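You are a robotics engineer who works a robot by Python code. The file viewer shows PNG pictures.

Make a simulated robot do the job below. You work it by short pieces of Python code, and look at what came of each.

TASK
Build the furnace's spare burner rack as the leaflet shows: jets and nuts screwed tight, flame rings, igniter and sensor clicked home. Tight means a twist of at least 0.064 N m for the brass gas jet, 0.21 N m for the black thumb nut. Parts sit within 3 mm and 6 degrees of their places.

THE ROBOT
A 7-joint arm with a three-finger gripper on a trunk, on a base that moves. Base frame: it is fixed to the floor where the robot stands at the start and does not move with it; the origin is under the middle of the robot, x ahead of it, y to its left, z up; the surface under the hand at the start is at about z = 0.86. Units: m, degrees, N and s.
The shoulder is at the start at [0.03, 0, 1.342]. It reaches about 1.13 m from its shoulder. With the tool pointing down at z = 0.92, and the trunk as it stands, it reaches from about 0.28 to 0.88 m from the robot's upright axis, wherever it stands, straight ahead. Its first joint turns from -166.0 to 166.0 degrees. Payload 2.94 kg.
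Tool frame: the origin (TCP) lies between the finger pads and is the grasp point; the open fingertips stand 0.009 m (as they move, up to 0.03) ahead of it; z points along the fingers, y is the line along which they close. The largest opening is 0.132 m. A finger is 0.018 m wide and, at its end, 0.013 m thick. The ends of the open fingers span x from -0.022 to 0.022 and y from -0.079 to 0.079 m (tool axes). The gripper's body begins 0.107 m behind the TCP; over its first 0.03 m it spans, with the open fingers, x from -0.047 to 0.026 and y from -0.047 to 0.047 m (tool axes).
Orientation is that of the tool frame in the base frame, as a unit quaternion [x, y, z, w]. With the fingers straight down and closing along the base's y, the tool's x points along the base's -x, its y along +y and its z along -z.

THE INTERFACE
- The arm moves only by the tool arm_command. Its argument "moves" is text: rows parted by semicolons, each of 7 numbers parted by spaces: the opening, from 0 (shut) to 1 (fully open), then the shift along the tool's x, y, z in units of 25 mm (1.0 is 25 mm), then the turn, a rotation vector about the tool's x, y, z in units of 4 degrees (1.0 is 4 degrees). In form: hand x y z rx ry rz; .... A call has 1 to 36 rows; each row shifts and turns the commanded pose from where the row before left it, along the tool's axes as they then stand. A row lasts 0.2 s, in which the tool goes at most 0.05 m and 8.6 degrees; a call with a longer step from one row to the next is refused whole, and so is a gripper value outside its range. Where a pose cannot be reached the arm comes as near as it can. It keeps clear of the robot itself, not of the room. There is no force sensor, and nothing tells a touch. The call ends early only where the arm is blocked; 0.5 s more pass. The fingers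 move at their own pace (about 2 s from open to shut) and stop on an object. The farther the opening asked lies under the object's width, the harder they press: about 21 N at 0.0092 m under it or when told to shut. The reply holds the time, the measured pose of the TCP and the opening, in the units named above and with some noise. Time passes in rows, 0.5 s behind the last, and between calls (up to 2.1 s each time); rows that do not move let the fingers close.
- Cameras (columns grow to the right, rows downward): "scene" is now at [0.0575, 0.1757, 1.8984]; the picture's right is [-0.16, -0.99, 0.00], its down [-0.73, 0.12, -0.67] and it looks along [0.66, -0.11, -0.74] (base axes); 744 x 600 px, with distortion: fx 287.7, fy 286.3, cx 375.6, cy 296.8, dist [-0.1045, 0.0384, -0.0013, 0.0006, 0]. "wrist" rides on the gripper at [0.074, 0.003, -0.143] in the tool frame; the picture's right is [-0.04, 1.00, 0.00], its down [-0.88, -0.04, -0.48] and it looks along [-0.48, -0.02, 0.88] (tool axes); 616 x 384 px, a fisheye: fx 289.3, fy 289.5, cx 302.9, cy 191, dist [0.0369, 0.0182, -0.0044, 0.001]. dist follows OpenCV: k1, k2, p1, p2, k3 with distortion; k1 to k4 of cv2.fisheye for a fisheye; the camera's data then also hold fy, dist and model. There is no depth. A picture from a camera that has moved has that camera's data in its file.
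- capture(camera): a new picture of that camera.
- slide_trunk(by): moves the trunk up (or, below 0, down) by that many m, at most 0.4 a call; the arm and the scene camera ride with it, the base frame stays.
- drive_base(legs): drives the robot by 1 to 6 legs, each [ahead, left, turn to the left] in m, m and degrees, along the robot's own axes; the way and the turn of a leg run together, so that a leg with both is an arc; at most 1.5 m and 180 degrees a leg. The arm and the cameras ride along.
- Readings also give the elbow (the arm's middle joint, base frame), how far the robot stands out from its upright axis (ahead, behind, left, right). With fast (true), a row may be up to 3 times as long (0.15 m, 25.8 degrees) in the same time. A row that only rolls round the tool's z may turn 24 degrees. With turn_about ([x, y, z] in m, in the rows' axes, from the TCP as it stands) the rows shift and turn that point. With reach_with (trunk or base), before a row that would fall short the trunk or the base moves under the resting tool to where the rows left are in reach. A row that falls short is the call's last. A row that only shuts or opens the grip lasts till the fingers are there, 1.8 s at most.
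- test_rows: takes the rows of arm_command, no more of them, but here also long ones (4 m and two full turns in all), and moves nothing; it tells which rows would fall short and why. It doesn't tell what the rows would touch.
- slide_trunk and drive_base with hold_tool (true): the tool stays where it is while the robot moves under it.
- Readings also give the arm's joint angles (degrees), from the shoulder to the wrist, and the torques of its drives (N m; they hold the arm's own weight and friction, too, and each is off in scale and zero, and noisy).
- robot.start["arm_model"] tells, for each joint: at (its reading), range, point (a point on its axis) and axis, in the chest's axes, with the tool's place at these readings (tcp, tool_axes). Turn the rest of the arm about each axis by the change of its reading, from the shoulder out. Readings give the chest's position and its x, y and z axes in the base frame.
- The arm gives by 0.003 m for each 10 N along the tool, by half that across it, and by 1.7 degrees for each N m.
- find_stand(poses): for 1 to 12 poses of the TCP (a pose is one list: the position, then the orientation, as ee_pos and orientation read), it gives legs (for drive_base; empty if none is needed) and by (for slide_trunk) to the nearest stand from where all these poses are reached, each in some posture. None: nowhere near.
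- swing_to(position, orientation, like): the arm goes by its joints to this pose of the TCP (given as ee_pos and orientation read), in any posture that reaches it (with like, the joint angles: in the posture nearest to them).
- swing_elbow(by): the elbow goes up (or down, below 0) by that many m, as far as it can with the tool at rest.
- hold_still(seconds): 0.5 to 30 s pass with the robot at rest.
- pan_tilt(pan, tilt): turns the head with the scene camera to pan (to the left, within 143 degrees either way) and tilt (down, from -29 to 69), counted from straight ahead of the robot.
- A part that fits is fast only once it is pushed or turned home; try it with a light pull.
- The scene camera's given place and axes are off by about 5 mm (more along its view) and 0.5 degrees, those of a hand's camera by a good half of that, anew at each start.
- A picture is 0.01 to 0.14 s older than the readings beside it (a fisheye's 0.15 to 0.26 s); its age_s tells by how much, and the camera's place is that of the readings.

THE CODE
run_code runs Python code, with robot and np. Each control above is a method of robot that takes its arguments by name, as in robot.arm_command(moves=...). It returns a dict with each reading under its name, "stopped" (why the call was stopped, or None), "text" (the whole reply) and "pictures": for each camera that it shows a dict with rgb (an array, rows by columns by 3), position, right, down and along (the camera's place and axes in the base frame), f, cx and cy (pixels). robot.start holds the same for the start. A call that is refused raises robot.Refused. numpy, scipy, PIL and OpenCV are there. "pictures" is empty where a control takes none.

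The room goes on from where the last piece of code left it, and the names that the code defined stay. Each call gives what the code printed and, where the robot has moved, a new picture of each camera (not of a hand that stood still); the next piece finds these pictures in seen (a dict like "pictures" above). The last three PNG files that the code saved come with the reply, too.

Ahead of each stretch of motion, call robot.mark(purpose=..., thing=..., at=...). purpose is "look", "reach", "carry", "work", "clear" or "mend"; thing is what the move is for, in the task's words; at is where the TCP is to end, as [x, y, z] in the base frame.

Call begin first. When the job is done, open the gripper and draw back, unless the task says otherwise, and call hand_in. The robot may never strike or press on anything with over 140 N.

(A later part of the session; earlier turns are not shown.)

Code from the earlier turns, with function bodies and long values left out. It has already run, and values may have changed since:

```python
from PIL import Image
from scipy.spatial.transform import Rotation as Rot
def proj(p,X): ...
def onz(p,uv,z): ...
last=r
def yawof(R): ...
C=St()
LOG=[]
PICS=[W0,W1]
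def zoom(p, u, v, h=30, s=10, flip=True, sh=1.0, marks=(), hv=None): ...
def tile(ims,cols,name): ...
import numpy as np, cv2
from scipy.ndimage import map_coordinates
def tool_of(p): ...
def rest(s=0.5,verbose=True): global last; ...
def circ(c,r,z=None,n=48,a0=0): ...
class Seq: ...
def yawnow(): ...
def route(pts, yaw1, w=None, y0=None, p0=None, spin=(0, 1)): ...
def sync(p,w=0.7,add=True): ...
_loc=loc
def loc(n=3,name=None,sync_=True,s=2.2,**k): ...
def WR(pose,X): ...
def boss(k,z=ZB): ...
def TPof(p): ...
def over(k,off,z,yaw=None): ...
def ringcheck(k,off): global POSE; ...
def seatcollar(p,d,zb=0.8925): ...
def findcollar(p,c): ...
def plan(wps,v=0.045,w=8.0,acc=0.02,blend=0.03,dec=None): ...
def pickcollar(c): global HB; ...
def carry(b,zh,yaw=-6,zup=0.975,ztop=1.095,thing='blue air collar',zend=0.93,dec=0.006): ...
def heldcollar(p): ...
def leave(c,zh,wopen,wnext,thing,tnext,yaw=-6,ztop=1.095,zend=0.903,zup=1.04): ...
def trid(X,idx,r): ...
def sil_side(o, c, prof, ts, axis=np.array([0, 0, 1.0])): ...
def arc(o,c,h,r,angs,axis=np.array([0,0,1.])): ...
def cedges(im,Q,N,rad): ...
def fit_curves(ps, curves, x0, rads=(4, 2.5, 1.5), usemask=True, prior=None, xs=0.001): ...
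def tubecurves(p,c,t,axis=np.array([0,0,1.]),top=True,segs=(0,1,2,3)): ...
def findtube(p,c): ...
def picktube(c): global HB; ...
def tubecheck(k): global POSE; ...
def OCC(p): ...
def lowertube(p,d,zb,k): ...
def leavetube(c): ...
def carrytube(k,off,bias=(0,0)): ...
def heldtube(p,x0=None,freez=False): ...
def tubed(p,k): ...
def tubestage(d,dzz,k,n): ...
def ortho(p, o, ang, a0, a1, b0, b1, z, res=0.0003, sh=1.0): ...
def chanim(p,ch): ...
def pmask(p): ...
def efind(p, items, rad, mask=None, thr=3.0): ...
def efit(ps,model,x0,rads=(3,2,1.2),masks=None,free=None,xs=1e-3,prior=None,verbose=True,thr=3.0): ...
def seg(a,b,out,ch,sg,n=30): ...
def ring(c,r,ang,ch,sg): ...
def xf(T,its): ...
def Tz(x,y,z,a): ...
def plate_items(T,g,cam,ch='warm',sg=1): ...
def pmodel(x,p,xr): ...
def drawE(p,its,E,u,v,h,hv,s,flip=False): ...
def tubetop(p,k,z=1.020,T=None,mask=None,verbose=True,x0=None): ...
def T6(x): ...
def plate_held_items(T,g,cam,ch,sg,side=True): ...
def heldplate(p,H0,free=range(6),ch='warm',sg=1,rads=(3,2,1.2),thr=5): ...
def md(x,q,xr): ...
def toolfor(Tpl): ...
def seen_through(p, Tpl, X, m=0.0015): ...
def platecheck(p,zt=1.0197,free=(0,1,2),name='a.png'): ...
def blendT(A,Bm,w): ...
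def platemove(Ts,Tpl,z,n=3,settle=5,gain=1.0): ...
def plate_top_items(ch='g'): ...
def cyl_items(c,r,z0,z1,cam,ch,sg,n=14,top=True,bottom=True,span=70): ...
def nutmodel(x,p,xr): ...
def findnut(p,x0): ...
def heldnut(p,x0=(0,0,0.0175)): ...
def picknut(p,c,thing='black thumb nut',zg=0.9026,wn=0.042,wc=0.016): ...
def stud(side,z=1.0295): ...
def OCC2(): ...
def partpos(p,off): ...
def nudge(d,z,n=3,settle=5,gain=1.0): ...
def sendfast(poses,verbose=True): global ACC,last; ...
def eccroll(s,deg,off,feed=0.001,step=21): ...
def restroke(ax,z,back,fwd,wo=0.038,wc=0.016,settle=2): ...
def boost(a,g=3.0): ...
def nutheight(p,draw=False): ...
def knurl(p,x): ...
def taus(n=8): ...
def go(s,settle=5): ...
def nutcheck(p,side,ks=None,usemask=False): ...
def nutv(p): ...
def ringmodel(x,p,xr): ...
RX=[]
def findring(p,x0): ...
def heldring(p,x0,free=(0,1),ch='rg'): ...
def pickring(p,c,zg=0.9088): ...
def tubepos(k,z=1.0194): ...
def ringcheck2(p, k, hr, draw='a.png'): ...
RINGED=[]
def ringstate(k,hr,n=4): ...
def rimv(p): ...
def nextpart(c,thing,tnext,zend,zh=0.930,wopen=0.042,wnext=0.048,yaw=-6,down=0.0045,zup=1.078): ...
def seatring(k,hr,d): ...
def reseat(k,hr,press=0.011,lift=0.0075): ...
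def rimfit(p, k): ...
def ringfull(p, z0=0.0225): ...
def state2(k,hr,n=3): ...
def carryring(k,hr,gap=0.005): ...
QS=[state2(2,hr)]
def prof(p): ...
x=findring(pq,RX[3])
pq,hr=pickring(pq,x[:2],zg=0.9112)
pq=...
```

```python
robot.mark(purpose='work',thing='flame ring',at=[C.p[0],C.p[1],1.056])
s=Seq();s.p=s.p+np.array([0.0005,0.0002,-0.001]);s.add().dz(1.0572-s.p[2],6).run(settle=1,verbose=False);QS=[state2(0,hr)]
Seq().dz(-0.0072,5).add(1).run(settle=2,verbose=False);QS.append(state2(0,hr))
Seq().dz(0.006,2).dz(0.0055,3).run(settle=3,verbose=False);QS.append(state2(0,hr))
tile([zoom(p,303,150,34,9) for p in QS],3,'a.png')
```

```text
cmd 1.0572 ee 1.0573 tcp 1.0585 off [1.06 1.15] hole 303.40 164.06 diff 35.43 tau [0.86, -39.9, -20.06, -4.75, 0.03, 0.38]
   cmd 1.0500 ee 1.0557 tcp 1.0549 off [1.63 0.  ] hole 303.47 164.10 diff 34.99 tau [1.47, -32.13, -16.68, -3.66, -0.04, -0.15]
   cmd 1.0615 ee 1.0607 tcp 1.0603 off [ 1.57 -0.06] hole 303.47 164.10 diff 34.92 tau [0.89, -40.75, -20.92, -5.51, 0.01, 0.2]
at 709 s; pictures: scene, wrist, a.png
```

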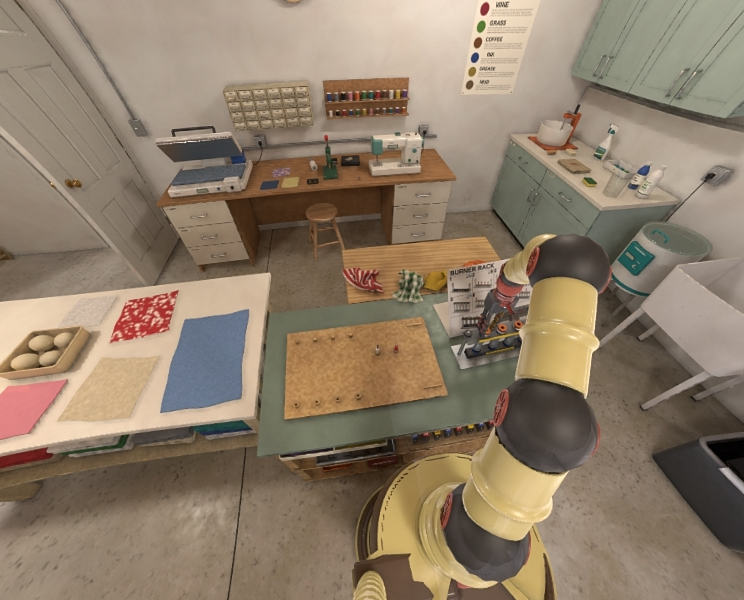

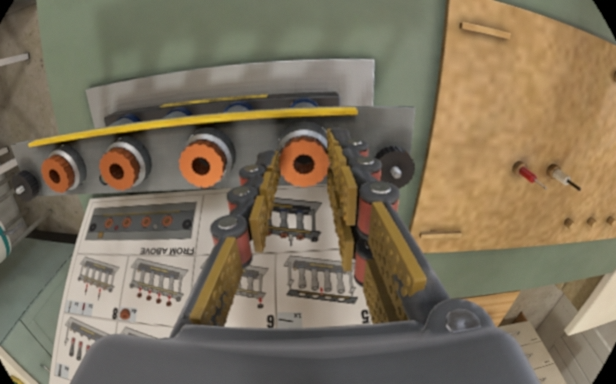

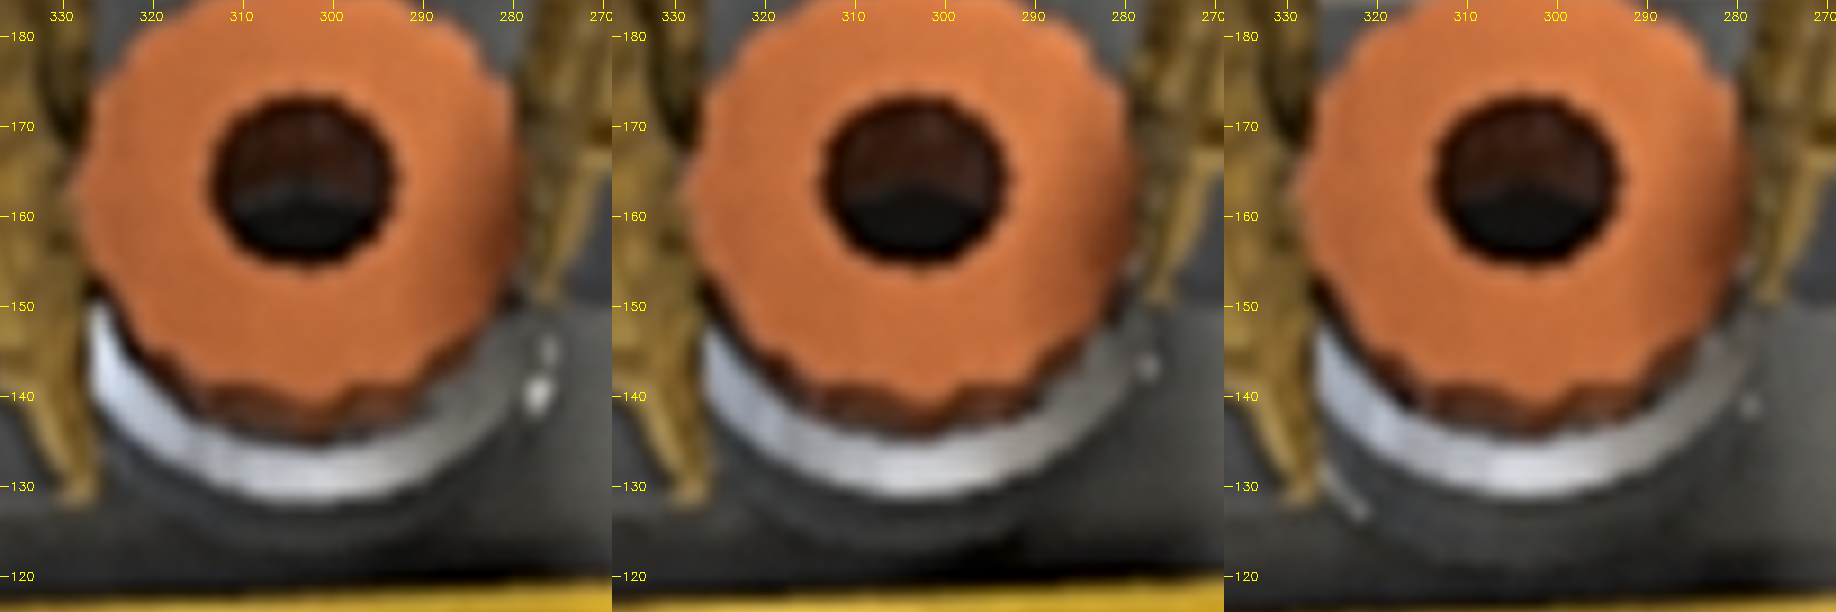

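```python
am=robot.start['arm_model'];print({k:(v if k!='joints' else None) for k,v in am.items()} if isinstance(am,dict) else type(am));print(am['joints'][0] if isinstance(am,dict) and 'joints' in am else am)
```

```text
{'at': [25.3, 6.73, 31.64, 99.61, 0.09, 41.88, -25.36], 'range': [[-164.0, 164.0], [-84.0, 118.0], [-26.0, 95.0], [2.0, 147.0], [-164.0, 164.0], [-115.0, 115.0], [-172.0, 172.0]], 'point': [[0.0255, 0.0007, -0.1768], [0.0248, 0.0008, 0.0012], [0.0476, -0.0102, 0.2233], [0.202, -0.0834, 0.3735], [0.3102, -0.1344, 0.3036], [0.4809, -0.2148, 0.0958], [0.4813, -0.2149, 0.0258]], 'axis': [[0.0039, -0.0006, -1.0], [0.4273, 0.9041, 0.0011], [0.4273, 0.9041, 0.0011], [0.4273, 0.9041, 0.0011], [0.6082, -0.2865, -0.7403], [0.4284, 0.9036, 0.0022], [0.0066, -0.0007, -1.0]], 'slides': [False, False, False, False, False, False, False], 'tcp': [0.4827, -0.215, -0.1722], 'tool_axes': [[-1.0, 0.0, -0.0066], [0.0, 1.0, -0.0007], [0.0066, -0.0007, -1.0]]}
{'at': [25.3, 6.73, 31.64, 99.61, 0.09, 41.88, -25.36], 'range': [[-164.0, 164.0], [-84.0, 118.0], [-26.0, 95.0], [2.0, 147.0], [-164.0, 164.0], [-115.0, 115.0], [-172.0, 172.0]], 'point': [[0.0255, 0.0007, -0.1768], [0.0248, 0.0008, 0.0012], [0.0476, -0.0102, 0.2233], [0.202, -0.0834, 0.3735], [0.3102, -0.1344, 0.3036], [0.4809, -0.2148, 0.0958], [0.4813, -0.2149, 0.0258]], 'axis': [[0.0039, -0.0006, -1.0], [0.4273, 0.9041, 0.0011], [0.4273, 0.9041, 0.0011], [0.4273, 0.9041, 0.0011], [0.6082, -0.2865, -0.7403], [0.4284, 0.9036, 0.0022], [0.0066, -0.0007, -1.0]], 'slides': [False, False, False, False, False, False, False], 'tcp': [0.4827, -0.215, -0.1722], 'tool_axes': [[-1.0, 0.0, -0.0066], [0.0, 1.0, -0.0007], [0.0066, -0.0007, -1.0]]}
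at 709 s; pictures: none, as the robot has not moved
```

```python
def jac(q,tipz=0.027):
    P=np.array(am['point']);A=np.array(am['axis']);tcp=np.array(am['tcp'])+tipz*np.array(am['tool_axes'][2]);P=P.copy();A=A.copy()
    for j in range(7):
        R_=Rot.from_rotvec(A[j]/np.linalg.norm(A[j])*np.radians(q[j]-am['at'][j])).as_matrix()
        for k in range(j+1,7): P[k]=P[j]+R_@(P[k]-P[j]);A[k]=R_@A[k]
        tcp=P[j]+R_@(tcp-P[j])
    return np.array([np.cross(A[j],tcp-P[j]) for j in range(7)])
def force(tau,tau0,q):
    J=jac(q)[:6];w=1/np.array([0.5,0.7,0.5,0.4,0.1,0.15]);d=np.array(tau[:6])-np.array(tau0[:6])
    F=np.linalg.lstsq(J*w[:,None],d*w,rcond=None)[0];return F,(d-J@F)
def freeat(P_,r=0.006):
    T=[l[3]['joint torques'] for l in LOG if np.hypot(*(l[0][:2]-P_))<r and 1.0575<l[0][2]<1.075 and l[3]['time']>600];return np.mean(T,0),len(T)
for P_ in (tubepos(2)[:2],tubepos(1)[:2]):
    t0,n_=freeat(P_);print(n_,t0.round(2))
    for l in LOG:
        if np.hypot(*(l[0][:2]-P_))<0.006 and l[3]['time']>656 and l[0][2]<1.053:
            F,e=force(l[3]['joint torques'],t0,l[3]['joint angles']);print(l[3]['time'],l[0][2].round(4),l[3]['ee_pos'][2],'F',F.round(1),'res',e.round(1))
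print('nut 2 push')
L=[l for l in LOG if 562<l[3]['time']<571]
for l in L:
    F,e=force(l[3]['joint torques'],[0.8,-54,-23.6,-7.6,0.12,0.25],l[3]['joint angles']);print(l[3]['time'],l[0][2].round(4),'F',F.round(1),'res',e.round(1),l[3]['joint torques'][6])
```

```text
4 [  0.16 -46.17 -21.09  -5.96   0.18   0.27   0.12]
683.2 1.052 1.0542 F [ 0.4 -0.  -8.3] res [ 0.4  2.3 -0.7 -0.8  0.1  0.2]
684.1 1.049 1.0542 F [  1.4  -1.3 -12.9] res [ 0.6  2.7 -0.5 -1.3  0.1  0.3]
685.0 1.046 1.0531 F [  2.1  -1.9 -15.3] res [-0.2  2.6 -0.9 -0.9 -0.   0.2]
685.9 1.044 1.0526 F [  1.8  -3.  -17.2] res [ 1.1  3.1 -0.8 -1.3  0.1  0.3]
3 [  0.88 -42.62 -20.42  -5.71   0.07   0.48   0.14]
659.6 1.0515 1.0546 F [ 0.7  0.2 -7.3] res [-0.1  0.4 -0.3  0.  -0.   0. ]
660.3 1.049 1.0544 F [  1.1  -2.1 -11.5] res [ 0.2  2.  -0.8 -0.5  0.   0.2]
661.0 1.046 1.0508 F [  1.8  -1.5 -14.8] res [-0.5  2.5 -1.1 -0.5 -0.1  0.2]
662.1 1.0515 1.0527 F [ 1.   0.5 -5.8] res [-0.2 -0.3  0.2 -0.  -0.  -0. ]
nut 2 push
562.9 1.0426 F [-2.5 -1.5  2.3] res [ 0.9 -0.4  0.2  0.1  0.1 -0. ] 0.36
564.2 1.0426 F [-1.1 -1.6  2.1] res [ 0.4 -1.5  0.3  0.7  0.1 -0.1] 0.34
565.4 1.0396 F [ 2.7 -2.9 -2.3] res [ 0.2 -0.2 -0.   0.1  0.  -0. ] 0.21
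566.1 1.0376 F [ 0.9 -3.5 -3.2] res [-0.7  0.6 -0.1 -0.3 -0.1  0. ] 0.32
566.8 1.0356 F [ 0.1 -4.2 -8.6] res [ 0.7  1.4 -0.6 -0.4  0.1  0.1] 0.19
567.5 1.0336 F [  0.7  -5.1 -10.3] res [ 0.6  1.5 -0.4 -0.7  0.1  0.1] 0.26
568.2 1.0316 F [  2.2  -5.8 -14.8] res [ 0.1  1.7 -1.  -0.1  0.   0.1] 0.2
568.9 1.0296 F [  5.1  -7.5 -19.8] res [-0.2  3.  -0.8 -1.3 -0.   0.2] 0.23
570.5 1.0408 F [-3.4 -1.9 -0.6] res [ 1.2  0.3  0.4 -0.6  0.2  0.1] 0.19
at 709 s; pictures: none, as the robot has not moved
```

```python
RINGED.append(0)
s=Seq().dz(-0.0072,2).add(1);b=s.p.copy()
robot.mark(purpose='clear',thing='flame ring',at=[b[0],b[1],1.07])
s.grip(0.041)
t=stud(1)+[-0.0002,0.0003,0]
robot.mark(purpose='reach',thing='black thumb nut',at=[t[0],t[1],1.054])
s.path([((b[0],b[1],1.072),-6,0.041),((t[0],t[1],1.072),-6,0.017),((t[0],t[1],1.0665),-6,0.017)],v=0.02,acc=0.008,dec=0.004,blend=0.008);go(s,settle=4)
pq=loc(5,None,sync=False);sync(pq,0.0,add=True)
def nutfit(p,side,z=1.0233):
    b0=stud(side)
    def md(x,q,xr):
        cam=q['position'];a0=np.degrees(np.arctan2(cam[1]-b0[1],cam[0]-b0[0]));c=(b0[0]+x[0],b0[1]+x[1])
        return [tuple(ring((c[0],c[1],z),0.0144,a0+180+np.linspace(-30,30,12),'g',0)),tuple(ring((c[0],c[1],z),0.0144,a0+np.linspace(-30,30,12),'g',0))]
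    return b0,md
b0,md=nutfit(pq,1)
mk=[(proj(pq,circ((b0[0],b0[1],1.0233),0.0145)),(0,255,255)),(proj(pq,circ((b0[0],b0[1],1.0295),0.003,n=12)),(255,0,255))]
print('tool minus stud',((partpos(pq,[0,0,0.03])-b0)*1e3).round(2),last['width'])
Image.fromarray(boost(zoom(pq,303,160,45,10,marks=mk),1.5)).save('a.png')
```

```text
t 712.8 cmd [ 0.7011 -0.0271  1.0665] yaw -6.0 | err mm [ 0.   0.1 -1.3] deg [-0.12 -0.11  0.16] w 0.0172 
   q [25.7, 25.5, 32.8, 81.4, 0.1, 40.0, -29.0] tau [-0.02, -37.29, -19.23, -5.05, 0.08, 0.3, 0.1] trunk 0.134
pic 195 {'board': 41, 'leaf': 47} (88, np.float64(0.14)) 195: [0.2 1.9 0.8][-0.08  0.09  0.08] | [0.  1.  0.6][-0.01  0.1  -0.1 ] | [ 0.   1.1 -0.7][-0.13 -0.01  0.06] | 
  tool [ 0.7011 -0.026   1.0658] resid mm [ 0.1  1.  -0.7] deg [-0.13 -0.01  0.06]
tool minus stud [-0.14  1.33  6.3 ] 0.0172
at 713 s; pictures: scene, wrist, a.png
```

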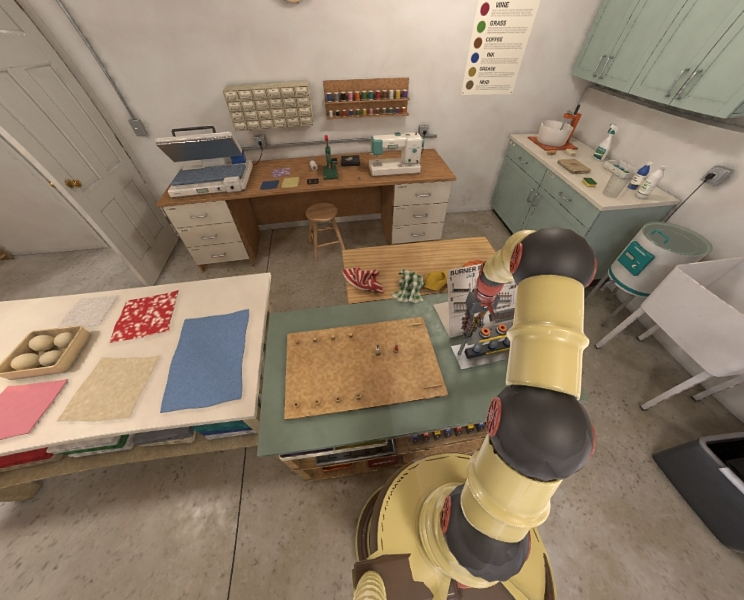

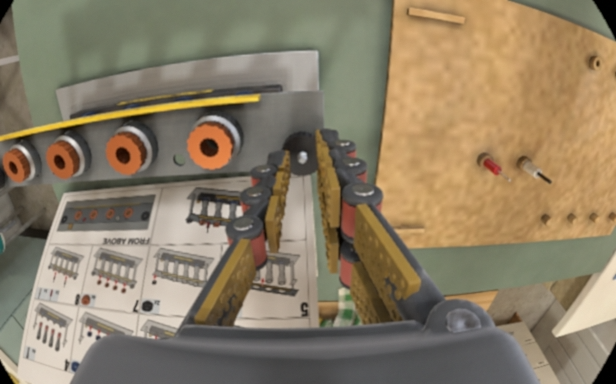

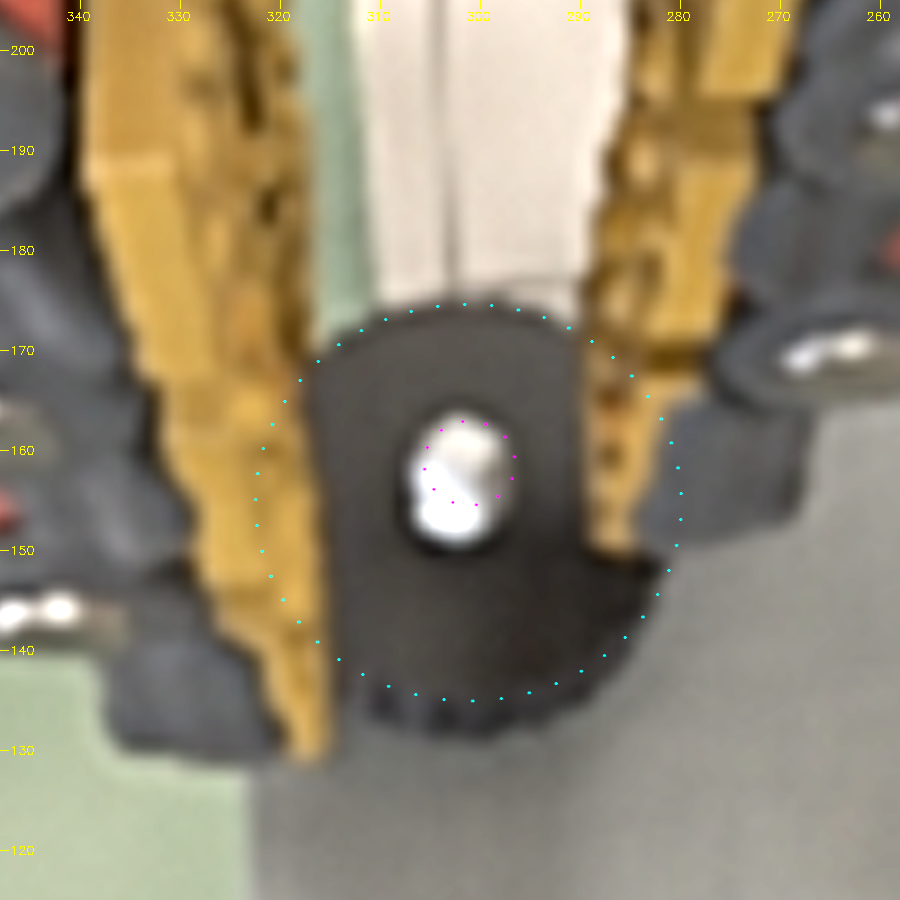

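```python
robot.mark(purpose='work',thing='black thumb nut',at=[t[0],t[1],1.054])
TAU0=np.array([0.7,-37.6,-19.3,-4.9,0.12,0.25,0.16])
def forceb():
    F,e=force(last['joint torques'],TAU0,last['joint angles']);Fb=Rot.from_euler('z',-9.15,degrees=True).apply(F);return Fb
def nutphase(p,c,N=24):
    # knurl phase in the world, from the near side wall
    cam=p['position'];a0=np.degrees(np.arctan2(cam[1]-c[1],cam[0]-c[0]));an=a0+np.arange(-28,48.1,1.0);g=chanim(p,'g');val=0
    for z in (1.0205,1.019,1.0175,1.016):
        u=proj(p,ring((c[0],c[1],z),0.0146,an,'g',0)[0]);val=val+map_coordinates(g,[u[:,1],u[:,0]],order=3)
    from scipy.ndimage import gaussian_filter1d as gf
    v=val/gf(val,8)-1;z=(v*np.hanning(len(an))*np.exp(-1j*N*np.radians(an))).sum();return round(float(abs(z)),2),round(float(-np.degrees(np.angle(z))/N%(360/N)),1)
def studc(p,z=1.0265):
    g=chanim(p,'g')[145:178,294:312];w=np.clip(g-0.5*(g.max()+np.median(g)),0,None)>0;vv,uu=np.mgrid[145:178,294:312];u=np.array([uu[w].mean(),vv[w].mean()]);return u,onz(p,u,z)
def look3(side):
    import io,contextlib
    with contextlib.redirect_stdout(io.StringIO()): q=_loc(6,None,False,2.2)
    tp=partpos(q,[0,0,0.03]);u,X=studc(q)
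    print('   cmd',C.p.round(4),'tcp z %.4f'%tool_of(q)[0][2],'yaw %.1f'%yawof(tool_of(q)[1]),'tip-stud',((tp-stud(side))[:2]*1e3).round(2),'stud px',u.round(1),'F',forceb().round(1),'w',last['width'],'tau7',last['joint torques'][6],'knurl',nutphase(q,stud(side)));return q
s=Seq();s.p=s.p+[0,-0.0004,0];s.dz(-0.010,4).dz(-0.004,3).run(settle=2,verbose=False);QS=[look3(1)]
s=Seq();s.p=s.p+[-0.0008,0.0006,0];s.dz(-0.007,4).run(settle=2,verbose=False);QS.append(look3(1))
tile([boost(zoom(p,303,155,32,12),1.8) for p in QS],2,'a.png')
```

```text
cmd [ 0.7011 -0.0274  1.0525] tcp z 1.0542 yaw -6.0 tip-stud [-0.23  0.41] stud px [304.2 164. ] F [ 1.7  0.2 -3.6] w 0.0172 tau7 0.17 knurl (0.88, 6.3)
   cmd [ 0.7003 -0.0268  1.0455] tcp z 1.0541 yaw -6.0 tip-stud [-0.26  0.34] stud px [304.3 164. ] F [  4.2  -1.5 -19.2] w 0.0172 tau7 0.24 knurl (0.85, 6.7)
at 716 s; pictures: scene, wrist, a.png
```

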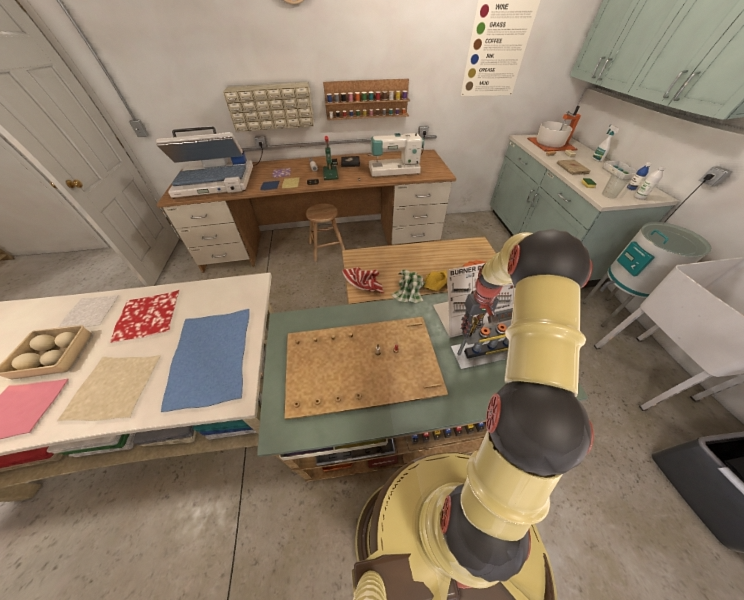

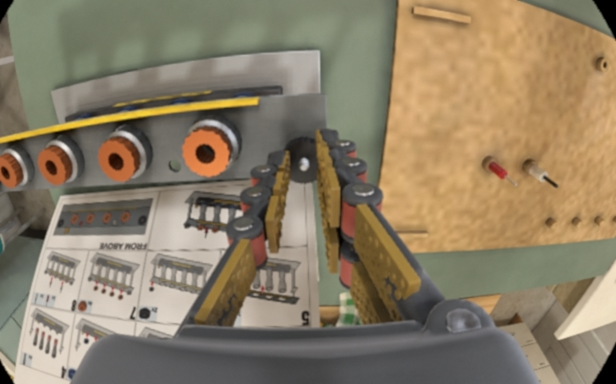

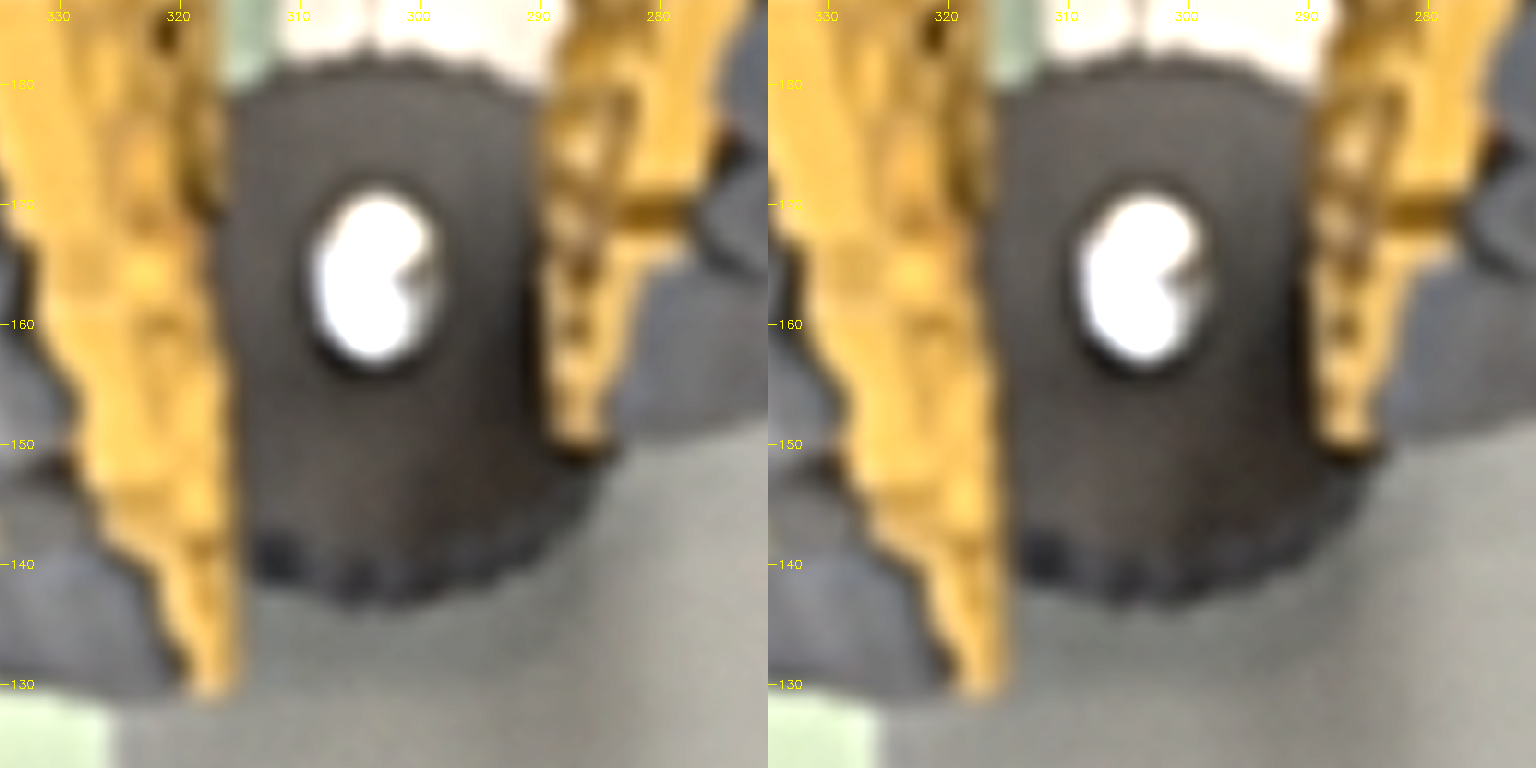

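```python
def twist(deg,n=2):
    s=Seq()
    for k in range(n):
        s.R=s.R@Rot.from_euler('z',deg/n,degrees=True).as_matrix();s.add()
    s.run(verbose=False);T=[last['joint torques'][6]];q7=last['joint angles'][6]
    for k in range(2): rest(0.5,verbose=False);T.append(last['joint torques'][6])
    print('   tau7',T,'q7',q7,last['joint angles'][6])
s=Seq()
for k in range(4): s.p=s.p+np.array([-0.0020,0.0012,-0.008])/4;s.add()
s.run(settle=2,verbose=False);QS=[look3(1)]
if np.hypot(*forceb()[:2])<6:
    twist(10);QS.append(look3(1))
tile([boost(zoom(p,303,155,32,12),1.8) for p in QS],2,'a.png')
```

```text
cmd [ 0.6983 -0.0256  1.0375] tcp z 1.0540 yaw -6.0 tip-stud [-0.25  0.48] stud px [303.9 164. ] F [  5.7  -2.3 -33.9] w 0.0172 tau7 0.07 knurl (1.19, 6.3)
at 717 s; pictures: scene, wrist, a.png
```

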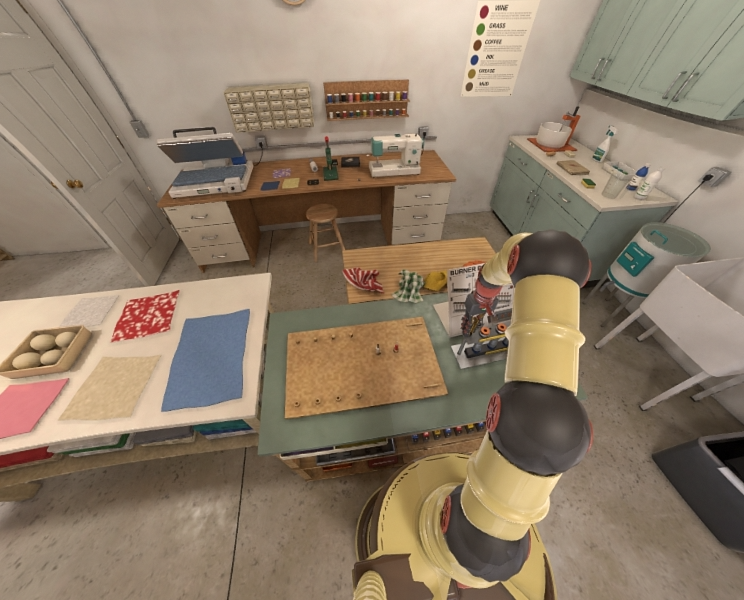

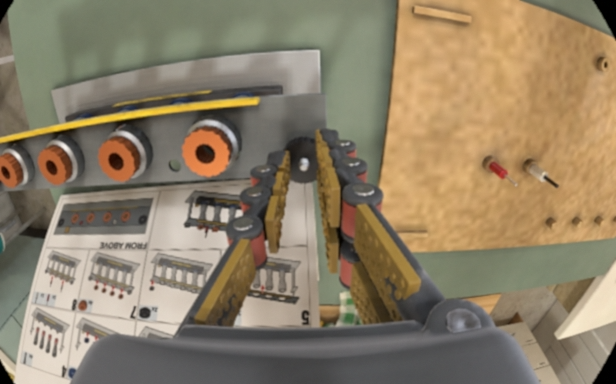

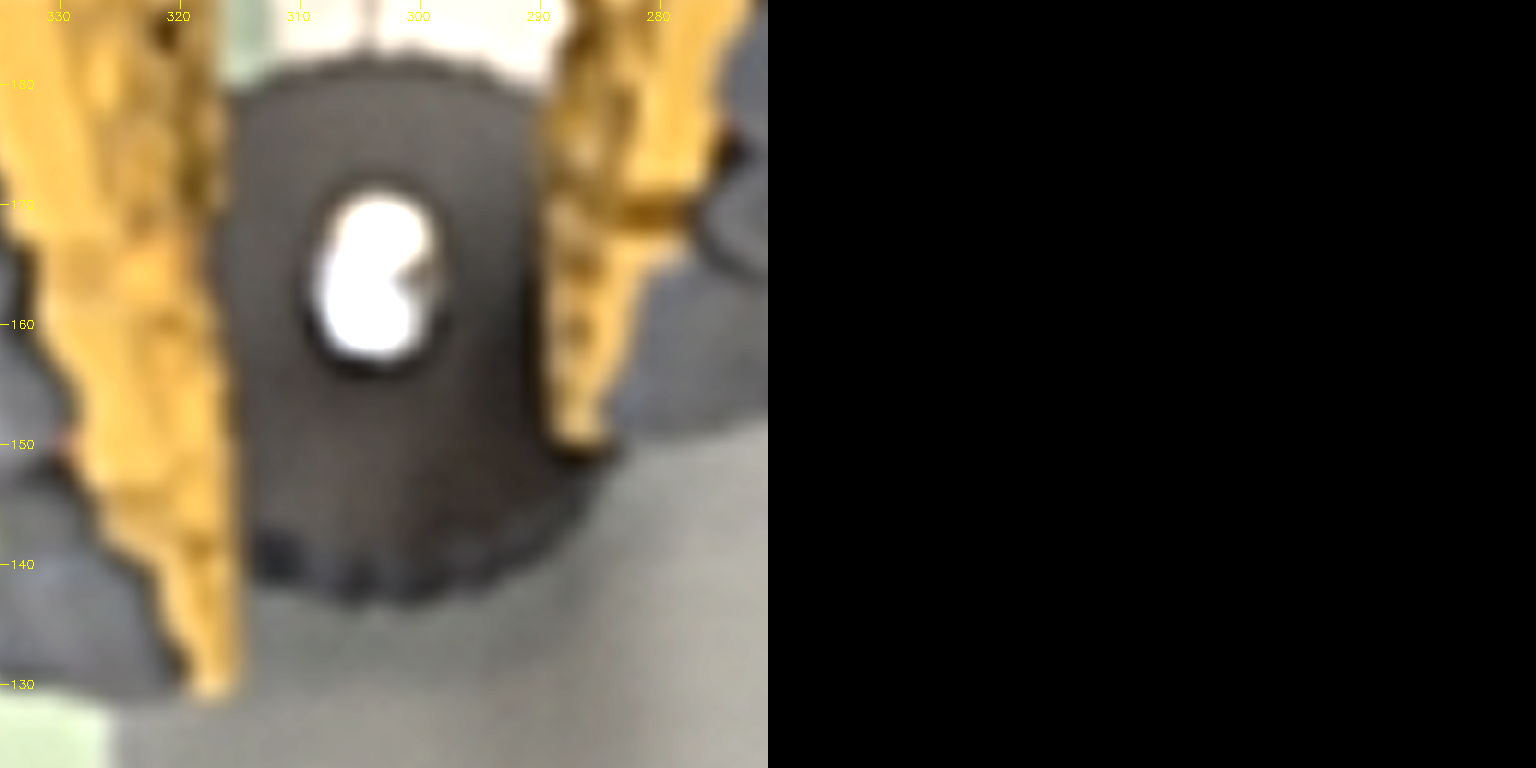

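```python
import inspect
robot.mark(purpose='work',thing='black thumb nut',at=[0.7004,-0.0282,1.054])
s=Seq();s.p=s.p+np.array([-0.0009,0.0004,0]);s.add()
for k in range(2):
    s.R=s.R@Rot.from_euler('z',5,degrees=True).as_matrix();s.add()
s.run(verbose=False);T=[last['joint torques'][6]];q7=last['joint angles'][6]
for k in range(2): rest(0.5,verbose=False);T.append(last['joint torques'][6])
print('tau7',T,q7,last['joint angles'][6])
q=look3(1)
```

```text
tau7 [0.41, 0.51, 0.26] -19.5 -19.2
   cmd [ 0.6974 -0.0252  1.0375] tcp z 1.0541 yaw -15.8 tip-stud [0.07 0.16] stud px [303.8 164. ] F [  3.7  -1.2 -34.1] w 0.0178 tau7 0.26 knurl (1.03, 5.8)
at 719 s; pictures: scene, wrist
```

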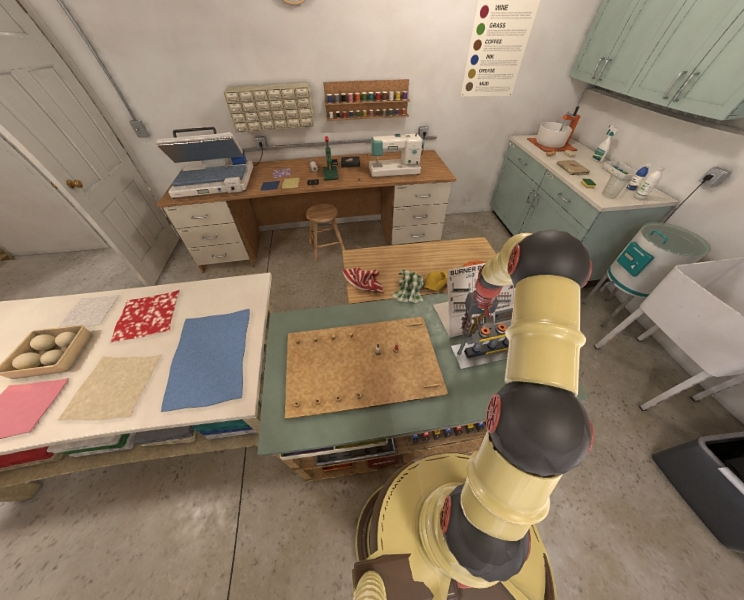

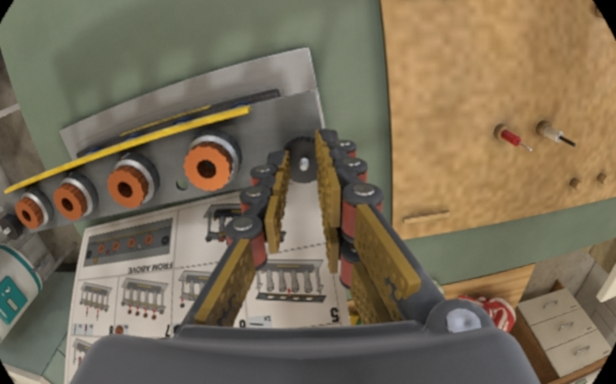

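```python
T=[]
for k in range(12):
    r=robot.capture(camera='wrist')
    T.append(r.get('joint torques',[np.nan]*7))
T=np.array(T);print(T[:,6],T.mean(0).round(2),T.std(0).round(2));print(r['time'] if 'time' in r else r.keys(), TAU0)
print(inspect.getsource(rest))
print([ (k,l) for k,l in enumerate(LOG[-3:])] if len(str(LOG[-3:]))<3000 else type(LOG[-1]))
```

```text
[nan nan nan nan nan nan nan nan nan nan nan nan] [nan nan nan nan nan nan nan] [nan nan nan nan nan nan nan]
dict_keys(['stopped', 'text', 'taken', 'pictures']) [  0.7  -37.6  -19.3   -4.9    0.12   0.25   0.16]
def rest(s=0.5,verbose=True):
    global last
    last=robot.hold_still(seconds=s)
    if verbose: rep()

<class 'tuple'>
at 719 s; pictures: none, as the robot has not moved
```

```python
T=[]
for k in range(6):
    rest(0.5,verbose=False);T.append(last['joint torques'])
T=np.array(T);print(T[:,6],T.mean(0).round(2),T.std(0).round(2), last['joint angles'])
print(LOG[-1])
q=look3(1)
```

```text
[0.24 0.23 0.12 0.16 0.22 0.15] [  0.24 -14.45  -5.12   1.86   0.29  -0.37   0.19] [0.28 0.48 0.47 0.18 0.09 0.04 0.05] [25.7, 26.9, 33.2, 80.5, 0.1, 38.5, -18.9]
(array([ 0.69738324, -0.02524735,  1.03745996]), array([[-9.61261288e-01,  2.75638768e-01,  7.92089732e-05],
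       [ 2.75638766e-01,  9.61261291e-01, -3.98165601e-05],
       [-8.71155074e-05, -1.64410543e-05, -9.99999996e-01]]), 0.12878787878787878, {'stopped': None, 'text': "time: 718.3\nee_pos: [0.7003, -0.0283, 1.0544]\norientation: [0.135, 0.991, -0.002, 0.006]\nwidth: 0.0178\njoint angles: [25.7, 27.1, 33.2, 80.4, 0.2, 38.7, -19.5]\njoint torques: [0.11, -14.64, -5.18, 1.65, 0.46, -0.34, 0.41]\nelbow: [0.4584, 0.1418, 1.6156]\njoints allow a turn about the tool's z of: [190.0, -150.0]\ntrunk travel left (down, up): [-0.406, 0.134]\nrobot x, y, heading: [0.1642, 0.3256, -9.1]\nstands out: [0.646, 0.295, 0.275, 0.324]\nchest position: [0.1685, 0.3274, 1.3401]\nchest axes: [[0.9872, -0.1594, -0.0008], [0.1594, 0.9872, -0.0006], [0.0009, 0.0004, 1.0]]\nhead pan, tilt: [-9.3, 47.9]", 'time': 718.3, 'ee_pos': [0.7003, -0.0283, 1.0544], 'orientation': [0.135, 0.991, -0.002, 0.006], 'width': 0.0178, 'joint angles': [25.7, 27.1, 33.2, 80.4, 0.2, 38.7, -19.5], 'joint torques': [0.11, -14.64, -5.18, 1.65, 0.46, -0.34, 0.41], 'elbow': [0.4584, 0.1418, 1.6156], "joints allow a turn about the tool's z of": [190.0, -150.0], 'trunk travel left (down, up)': [-0.406, 0.134], 'robot x, y, heading': [0.1642, 0.3256, -9.1], 'stands out': [0.646, 0.295, 0.275, 0.324], 'chest position': [0.1685, 0.3274, 1.3401], 'chest axes': [[0.9872, -0.1594, -0.0008], [0.1594, 0.9872, -0.0006], [0.0009, 0.0004, 1.0]], 'head pan, tilt': [-9.3, 47.9]})
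   cmd [ 0.6974 -0.0252  1.0375] tcp z 1.0541 yaw -16.0 tip-stud [0.03 0.18] stud px [303.8 164.1] F [  3.7  -1.7 -34.1] w 0.0175 tau7 0.15 knurl (1.2, 6.1)
at 722 s; pictures: scene, wrist
```

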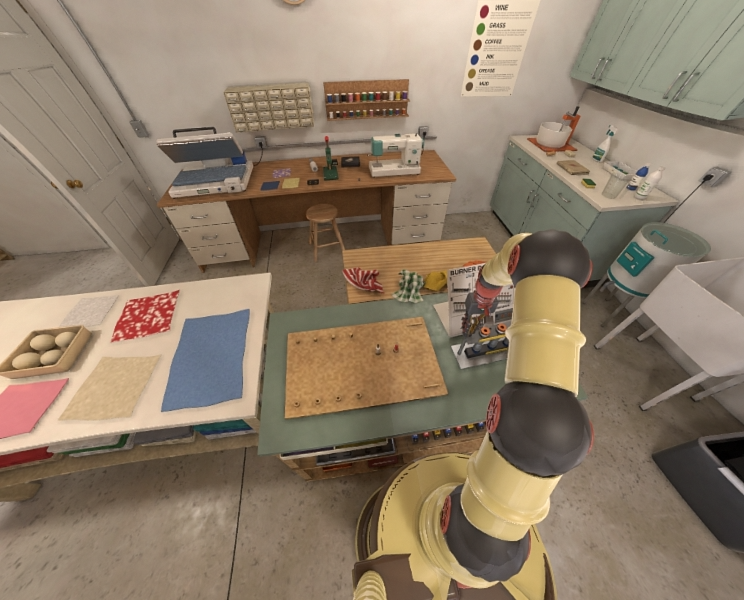

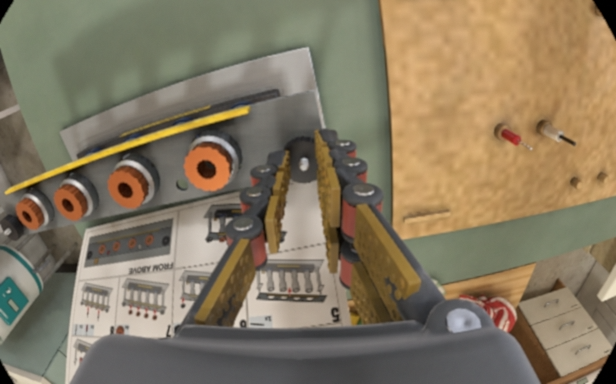

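```python
robot.mark(purpose='work',thing='black thumb nut',at=[0.7004,-0.0282,1.054])
s=Seq();p0=s.p.copy()
for k in (1,2):
    s.p=p0+np.array([-0.0017,0.0010,-0.008])*k/2;s.add()
s.add()
for k in range(3):
    s.R=s.R@Rot.from_euler('z',4,degrees=True).as_matrix();s.add()
s.run(verbose=False);T=[last['joint torques'][6]];q7=last['joint angles'][6]
for k in range(2): rest(0.5,verbose=False);T.append(last['joint torques'][6])
print('tau7',T,q7,last['joint angles'][6])
q=look3(1)
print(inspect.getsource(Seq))
```

```text
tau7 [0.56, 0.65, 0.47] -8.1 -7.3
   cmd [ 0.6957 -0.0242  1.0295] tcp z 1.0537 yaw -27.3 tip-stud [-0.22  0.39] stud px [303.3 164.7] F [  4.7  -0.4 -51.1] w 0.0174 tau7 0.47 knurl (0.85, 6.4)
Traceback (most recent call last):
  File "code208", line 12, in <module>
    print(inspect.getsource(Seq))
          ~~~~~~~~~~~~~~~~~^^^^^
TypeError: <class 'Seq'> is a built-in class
at 725 s; pictures: scene, wrist
```

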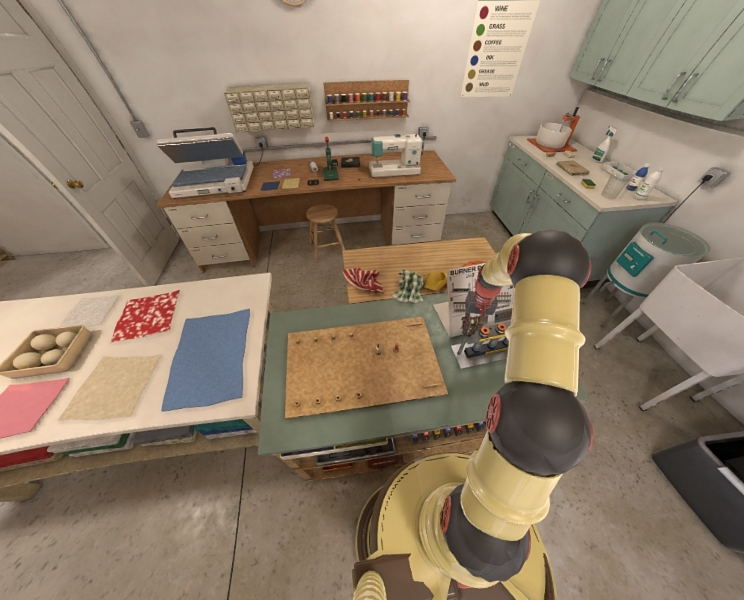

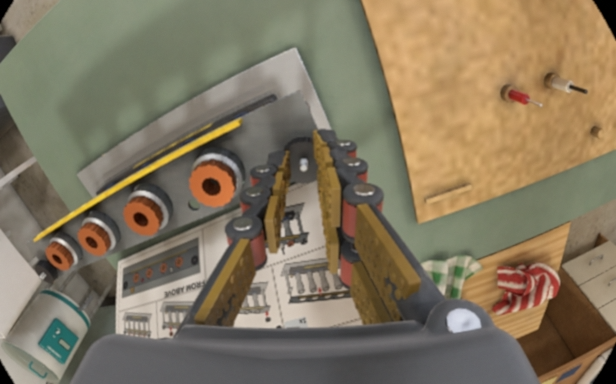

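```python
cR=stud(-1);print(cR)
robot.mark(purpose='reach',thing='black thumb nut',at=[cR[0],cR[1],1.062])
s=Seq();p0=s.p.copy();p1=np.array([0.7011,-0.0274,1.055])
for k in (1,2):
    s.p=p0+(p1-p0)*k/2;s.add()
y0=yawnow();print(y0)
wp=[((p1[0],p1[1],1.080),y0,0.017)]+route([(p1[0]-0.004,p1[1]-0.04,1.092),(cR[0]+0.003,cR[1]+0.035,1.092),(cR[0],cR[1],1.082),(cR[0],cR[1],1.0665)],0,w=0.017,y0=y0,p0=[p1[0],p1[1],1.08],spin=(0.02,0.85))
s.path(wp,w=8.3,acc=0.012,dec=0.005,blend=0.025);print(len(s.ps));go(s,settle=6)
TAUF=[last['joint torques']]
print(last['joint torques'],last['joint angles'])
q=loc(6,None,sync=False)
tp=partpos(q,[0,0,0.03]);print('tip-stud',((tp-cR)[:2]*1e3).round(2),tool_of(q)[0].round(4),studc(q))
```

```text
[ 0.66577731 -0.36052832  1.0295    ]
-28.000084142640056
17
t 729.5 cmd [ 0.6658 -0.3605  1.0665] yaw -0.0 | err mm [ 1.7 -0.8  0.3] deg [ 0.23 -0.11 -0.23] w 0.0175 
   q [46.5, 63.1, 11.3, 38.6, 0.3, 66.7, -55.7] tau [0.34, -52.79, -23.09, -7.02, 0.09, 0.3, 0.19] trunk 0.134
[0.34, -52.79, -23.09, -7.02, 0.09, 0.3, 0.19] [46.5, 63.1, 11.3, 38.6, 0.3, 66.7, -55.7]
pic 202 {'board': 11, 'leaf': 26} (37, np.float64(0.09)) 202: [-0.1  0.9  0.7][-0.05 -0.04  0.09] | [-0.8  0.4 -1.7][-0.11  0.03  0.16] | [ 0.9 -0.4 -1.4][ 0.12 -0.08 -0.07] | 
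tip-stud [ 0.99 -0.36] [ 0.6667 -0.3609  1.0651] (array([303.71428571, 155.67857143]), array([[ 0.66584445, -0.36037824,  1.0265    ]]))
at 730 s; pictures: scene, wrist
```

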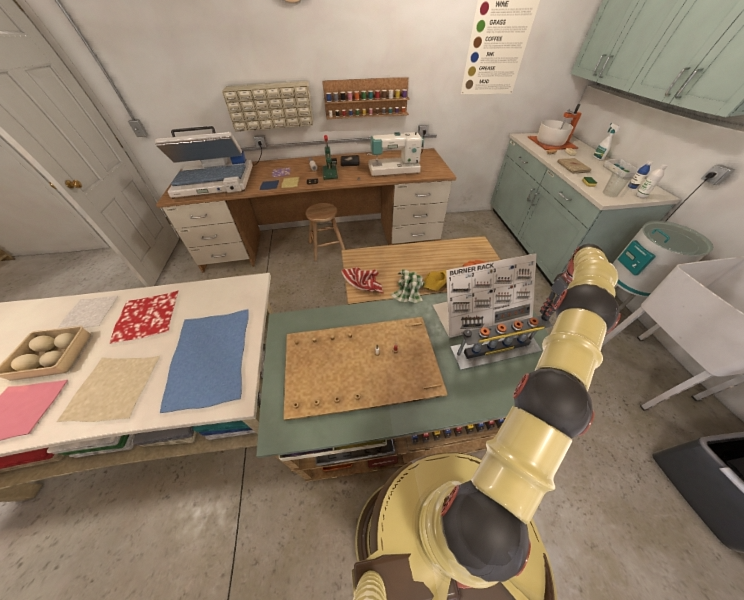

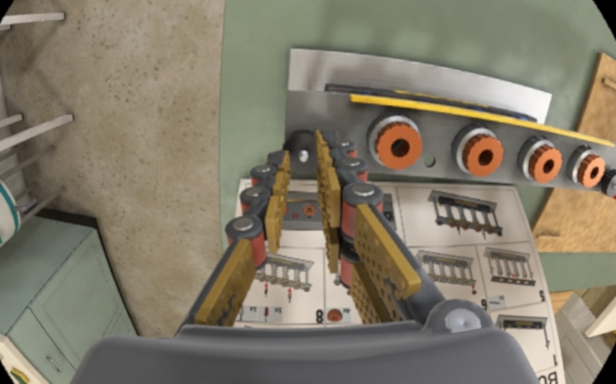

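```python
TAU0=np.array([0.6,-52.9,-23.05,-7.0,0.11,0.27,0.16])
print('knurl before',nutphase(q,cR))
robot.mark(purpose='work',thing='black thumb nut',at=[cR[0],cR[1],1.054])
rad=np.array([0.568,-0.823,0])
s=Seq();p0=s.p.copy()+np.array([-0.0005,0.0,0])
for z in (1.0625,1.059,1.056,1.0535,1.050,1.046):
    s.p=np.array([p0[0],p0[1],z])-rad*0.2*max(0,1.055-z);s.add()
s.run(settle=2,verbose=False)
q=look3(-1);print(last['joint torques'])
```

```text
knurl before (0.63, 9.3)
   cmd [ 0.6643 -0.359   1.046 ] tcp z 1.0542 yaw -0.1 tip-stud [0.15 0.08] stud px [303.  163.4] F [  1.4  -0.5 -14.2] w 0.0175 tau7 0.22 knurl (0.5, 10.8)
[-1.17, -38.01, -15.9, -3.09, 0.21, 0.18, 0.22]
at 731 s; pictures: scene, wrist
```

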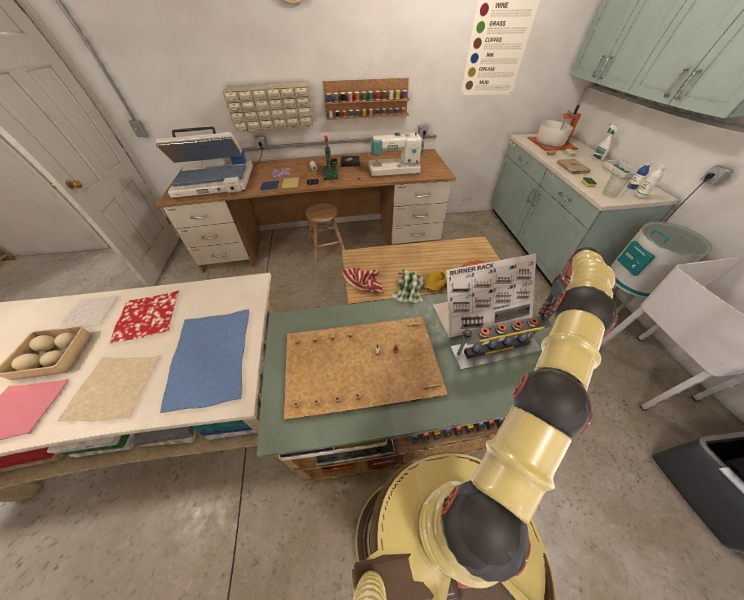

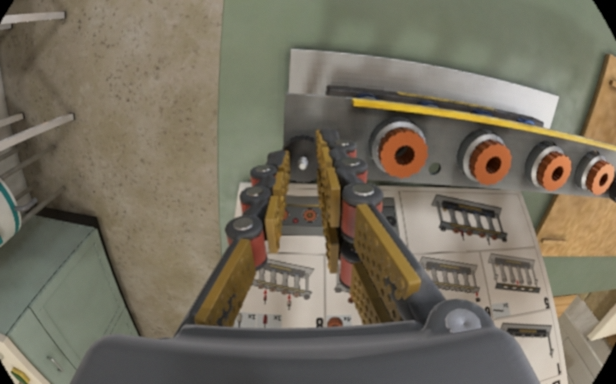

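```python
s=Seq()
for z in (1.040,1.034,1.028,1.024):
    s.p=np.array([p0[0],p0[1],z])-rad*0.21*max(0,1.055-z);s.add()
s.run(settle=1,verbose=False)
q=look3(-1);F=forceb();print(last['joint torques'])
if np.hypot(F[0],F[1])<9 and abs(F[2])<70:
    twist(12,3);q=look3(-1)
```

```text
cmd [ 0.6616 -0.3552  1.024 ] tcp z 1.0540 yaw -0.1 tip-stud [-0.05  0.53] stud px [302.2 163.5] F [  2.1  -3.5 -46.5] w 0.0183 tau7 0.2 knurl (0.55, 11.1)
[1.13, -6.46, 2.56, 5.85, 0.06, 0.06, 0.2]
   tau7 [0.64, 0.58, 0.46] q7 -44.4 -44.1
   cmd [ 0.6616 -0.3552  1.024 ] tcp z 1.0538 yaw -11.4 tip-stud [0.22 0.03] stud px [302.6 163.8] F [  2.7  -3.2 -45.8] w 0.0176 tau7 0.46 knurl (0.23, 13.4)
at 735 s; pictures: scene, wrist
```

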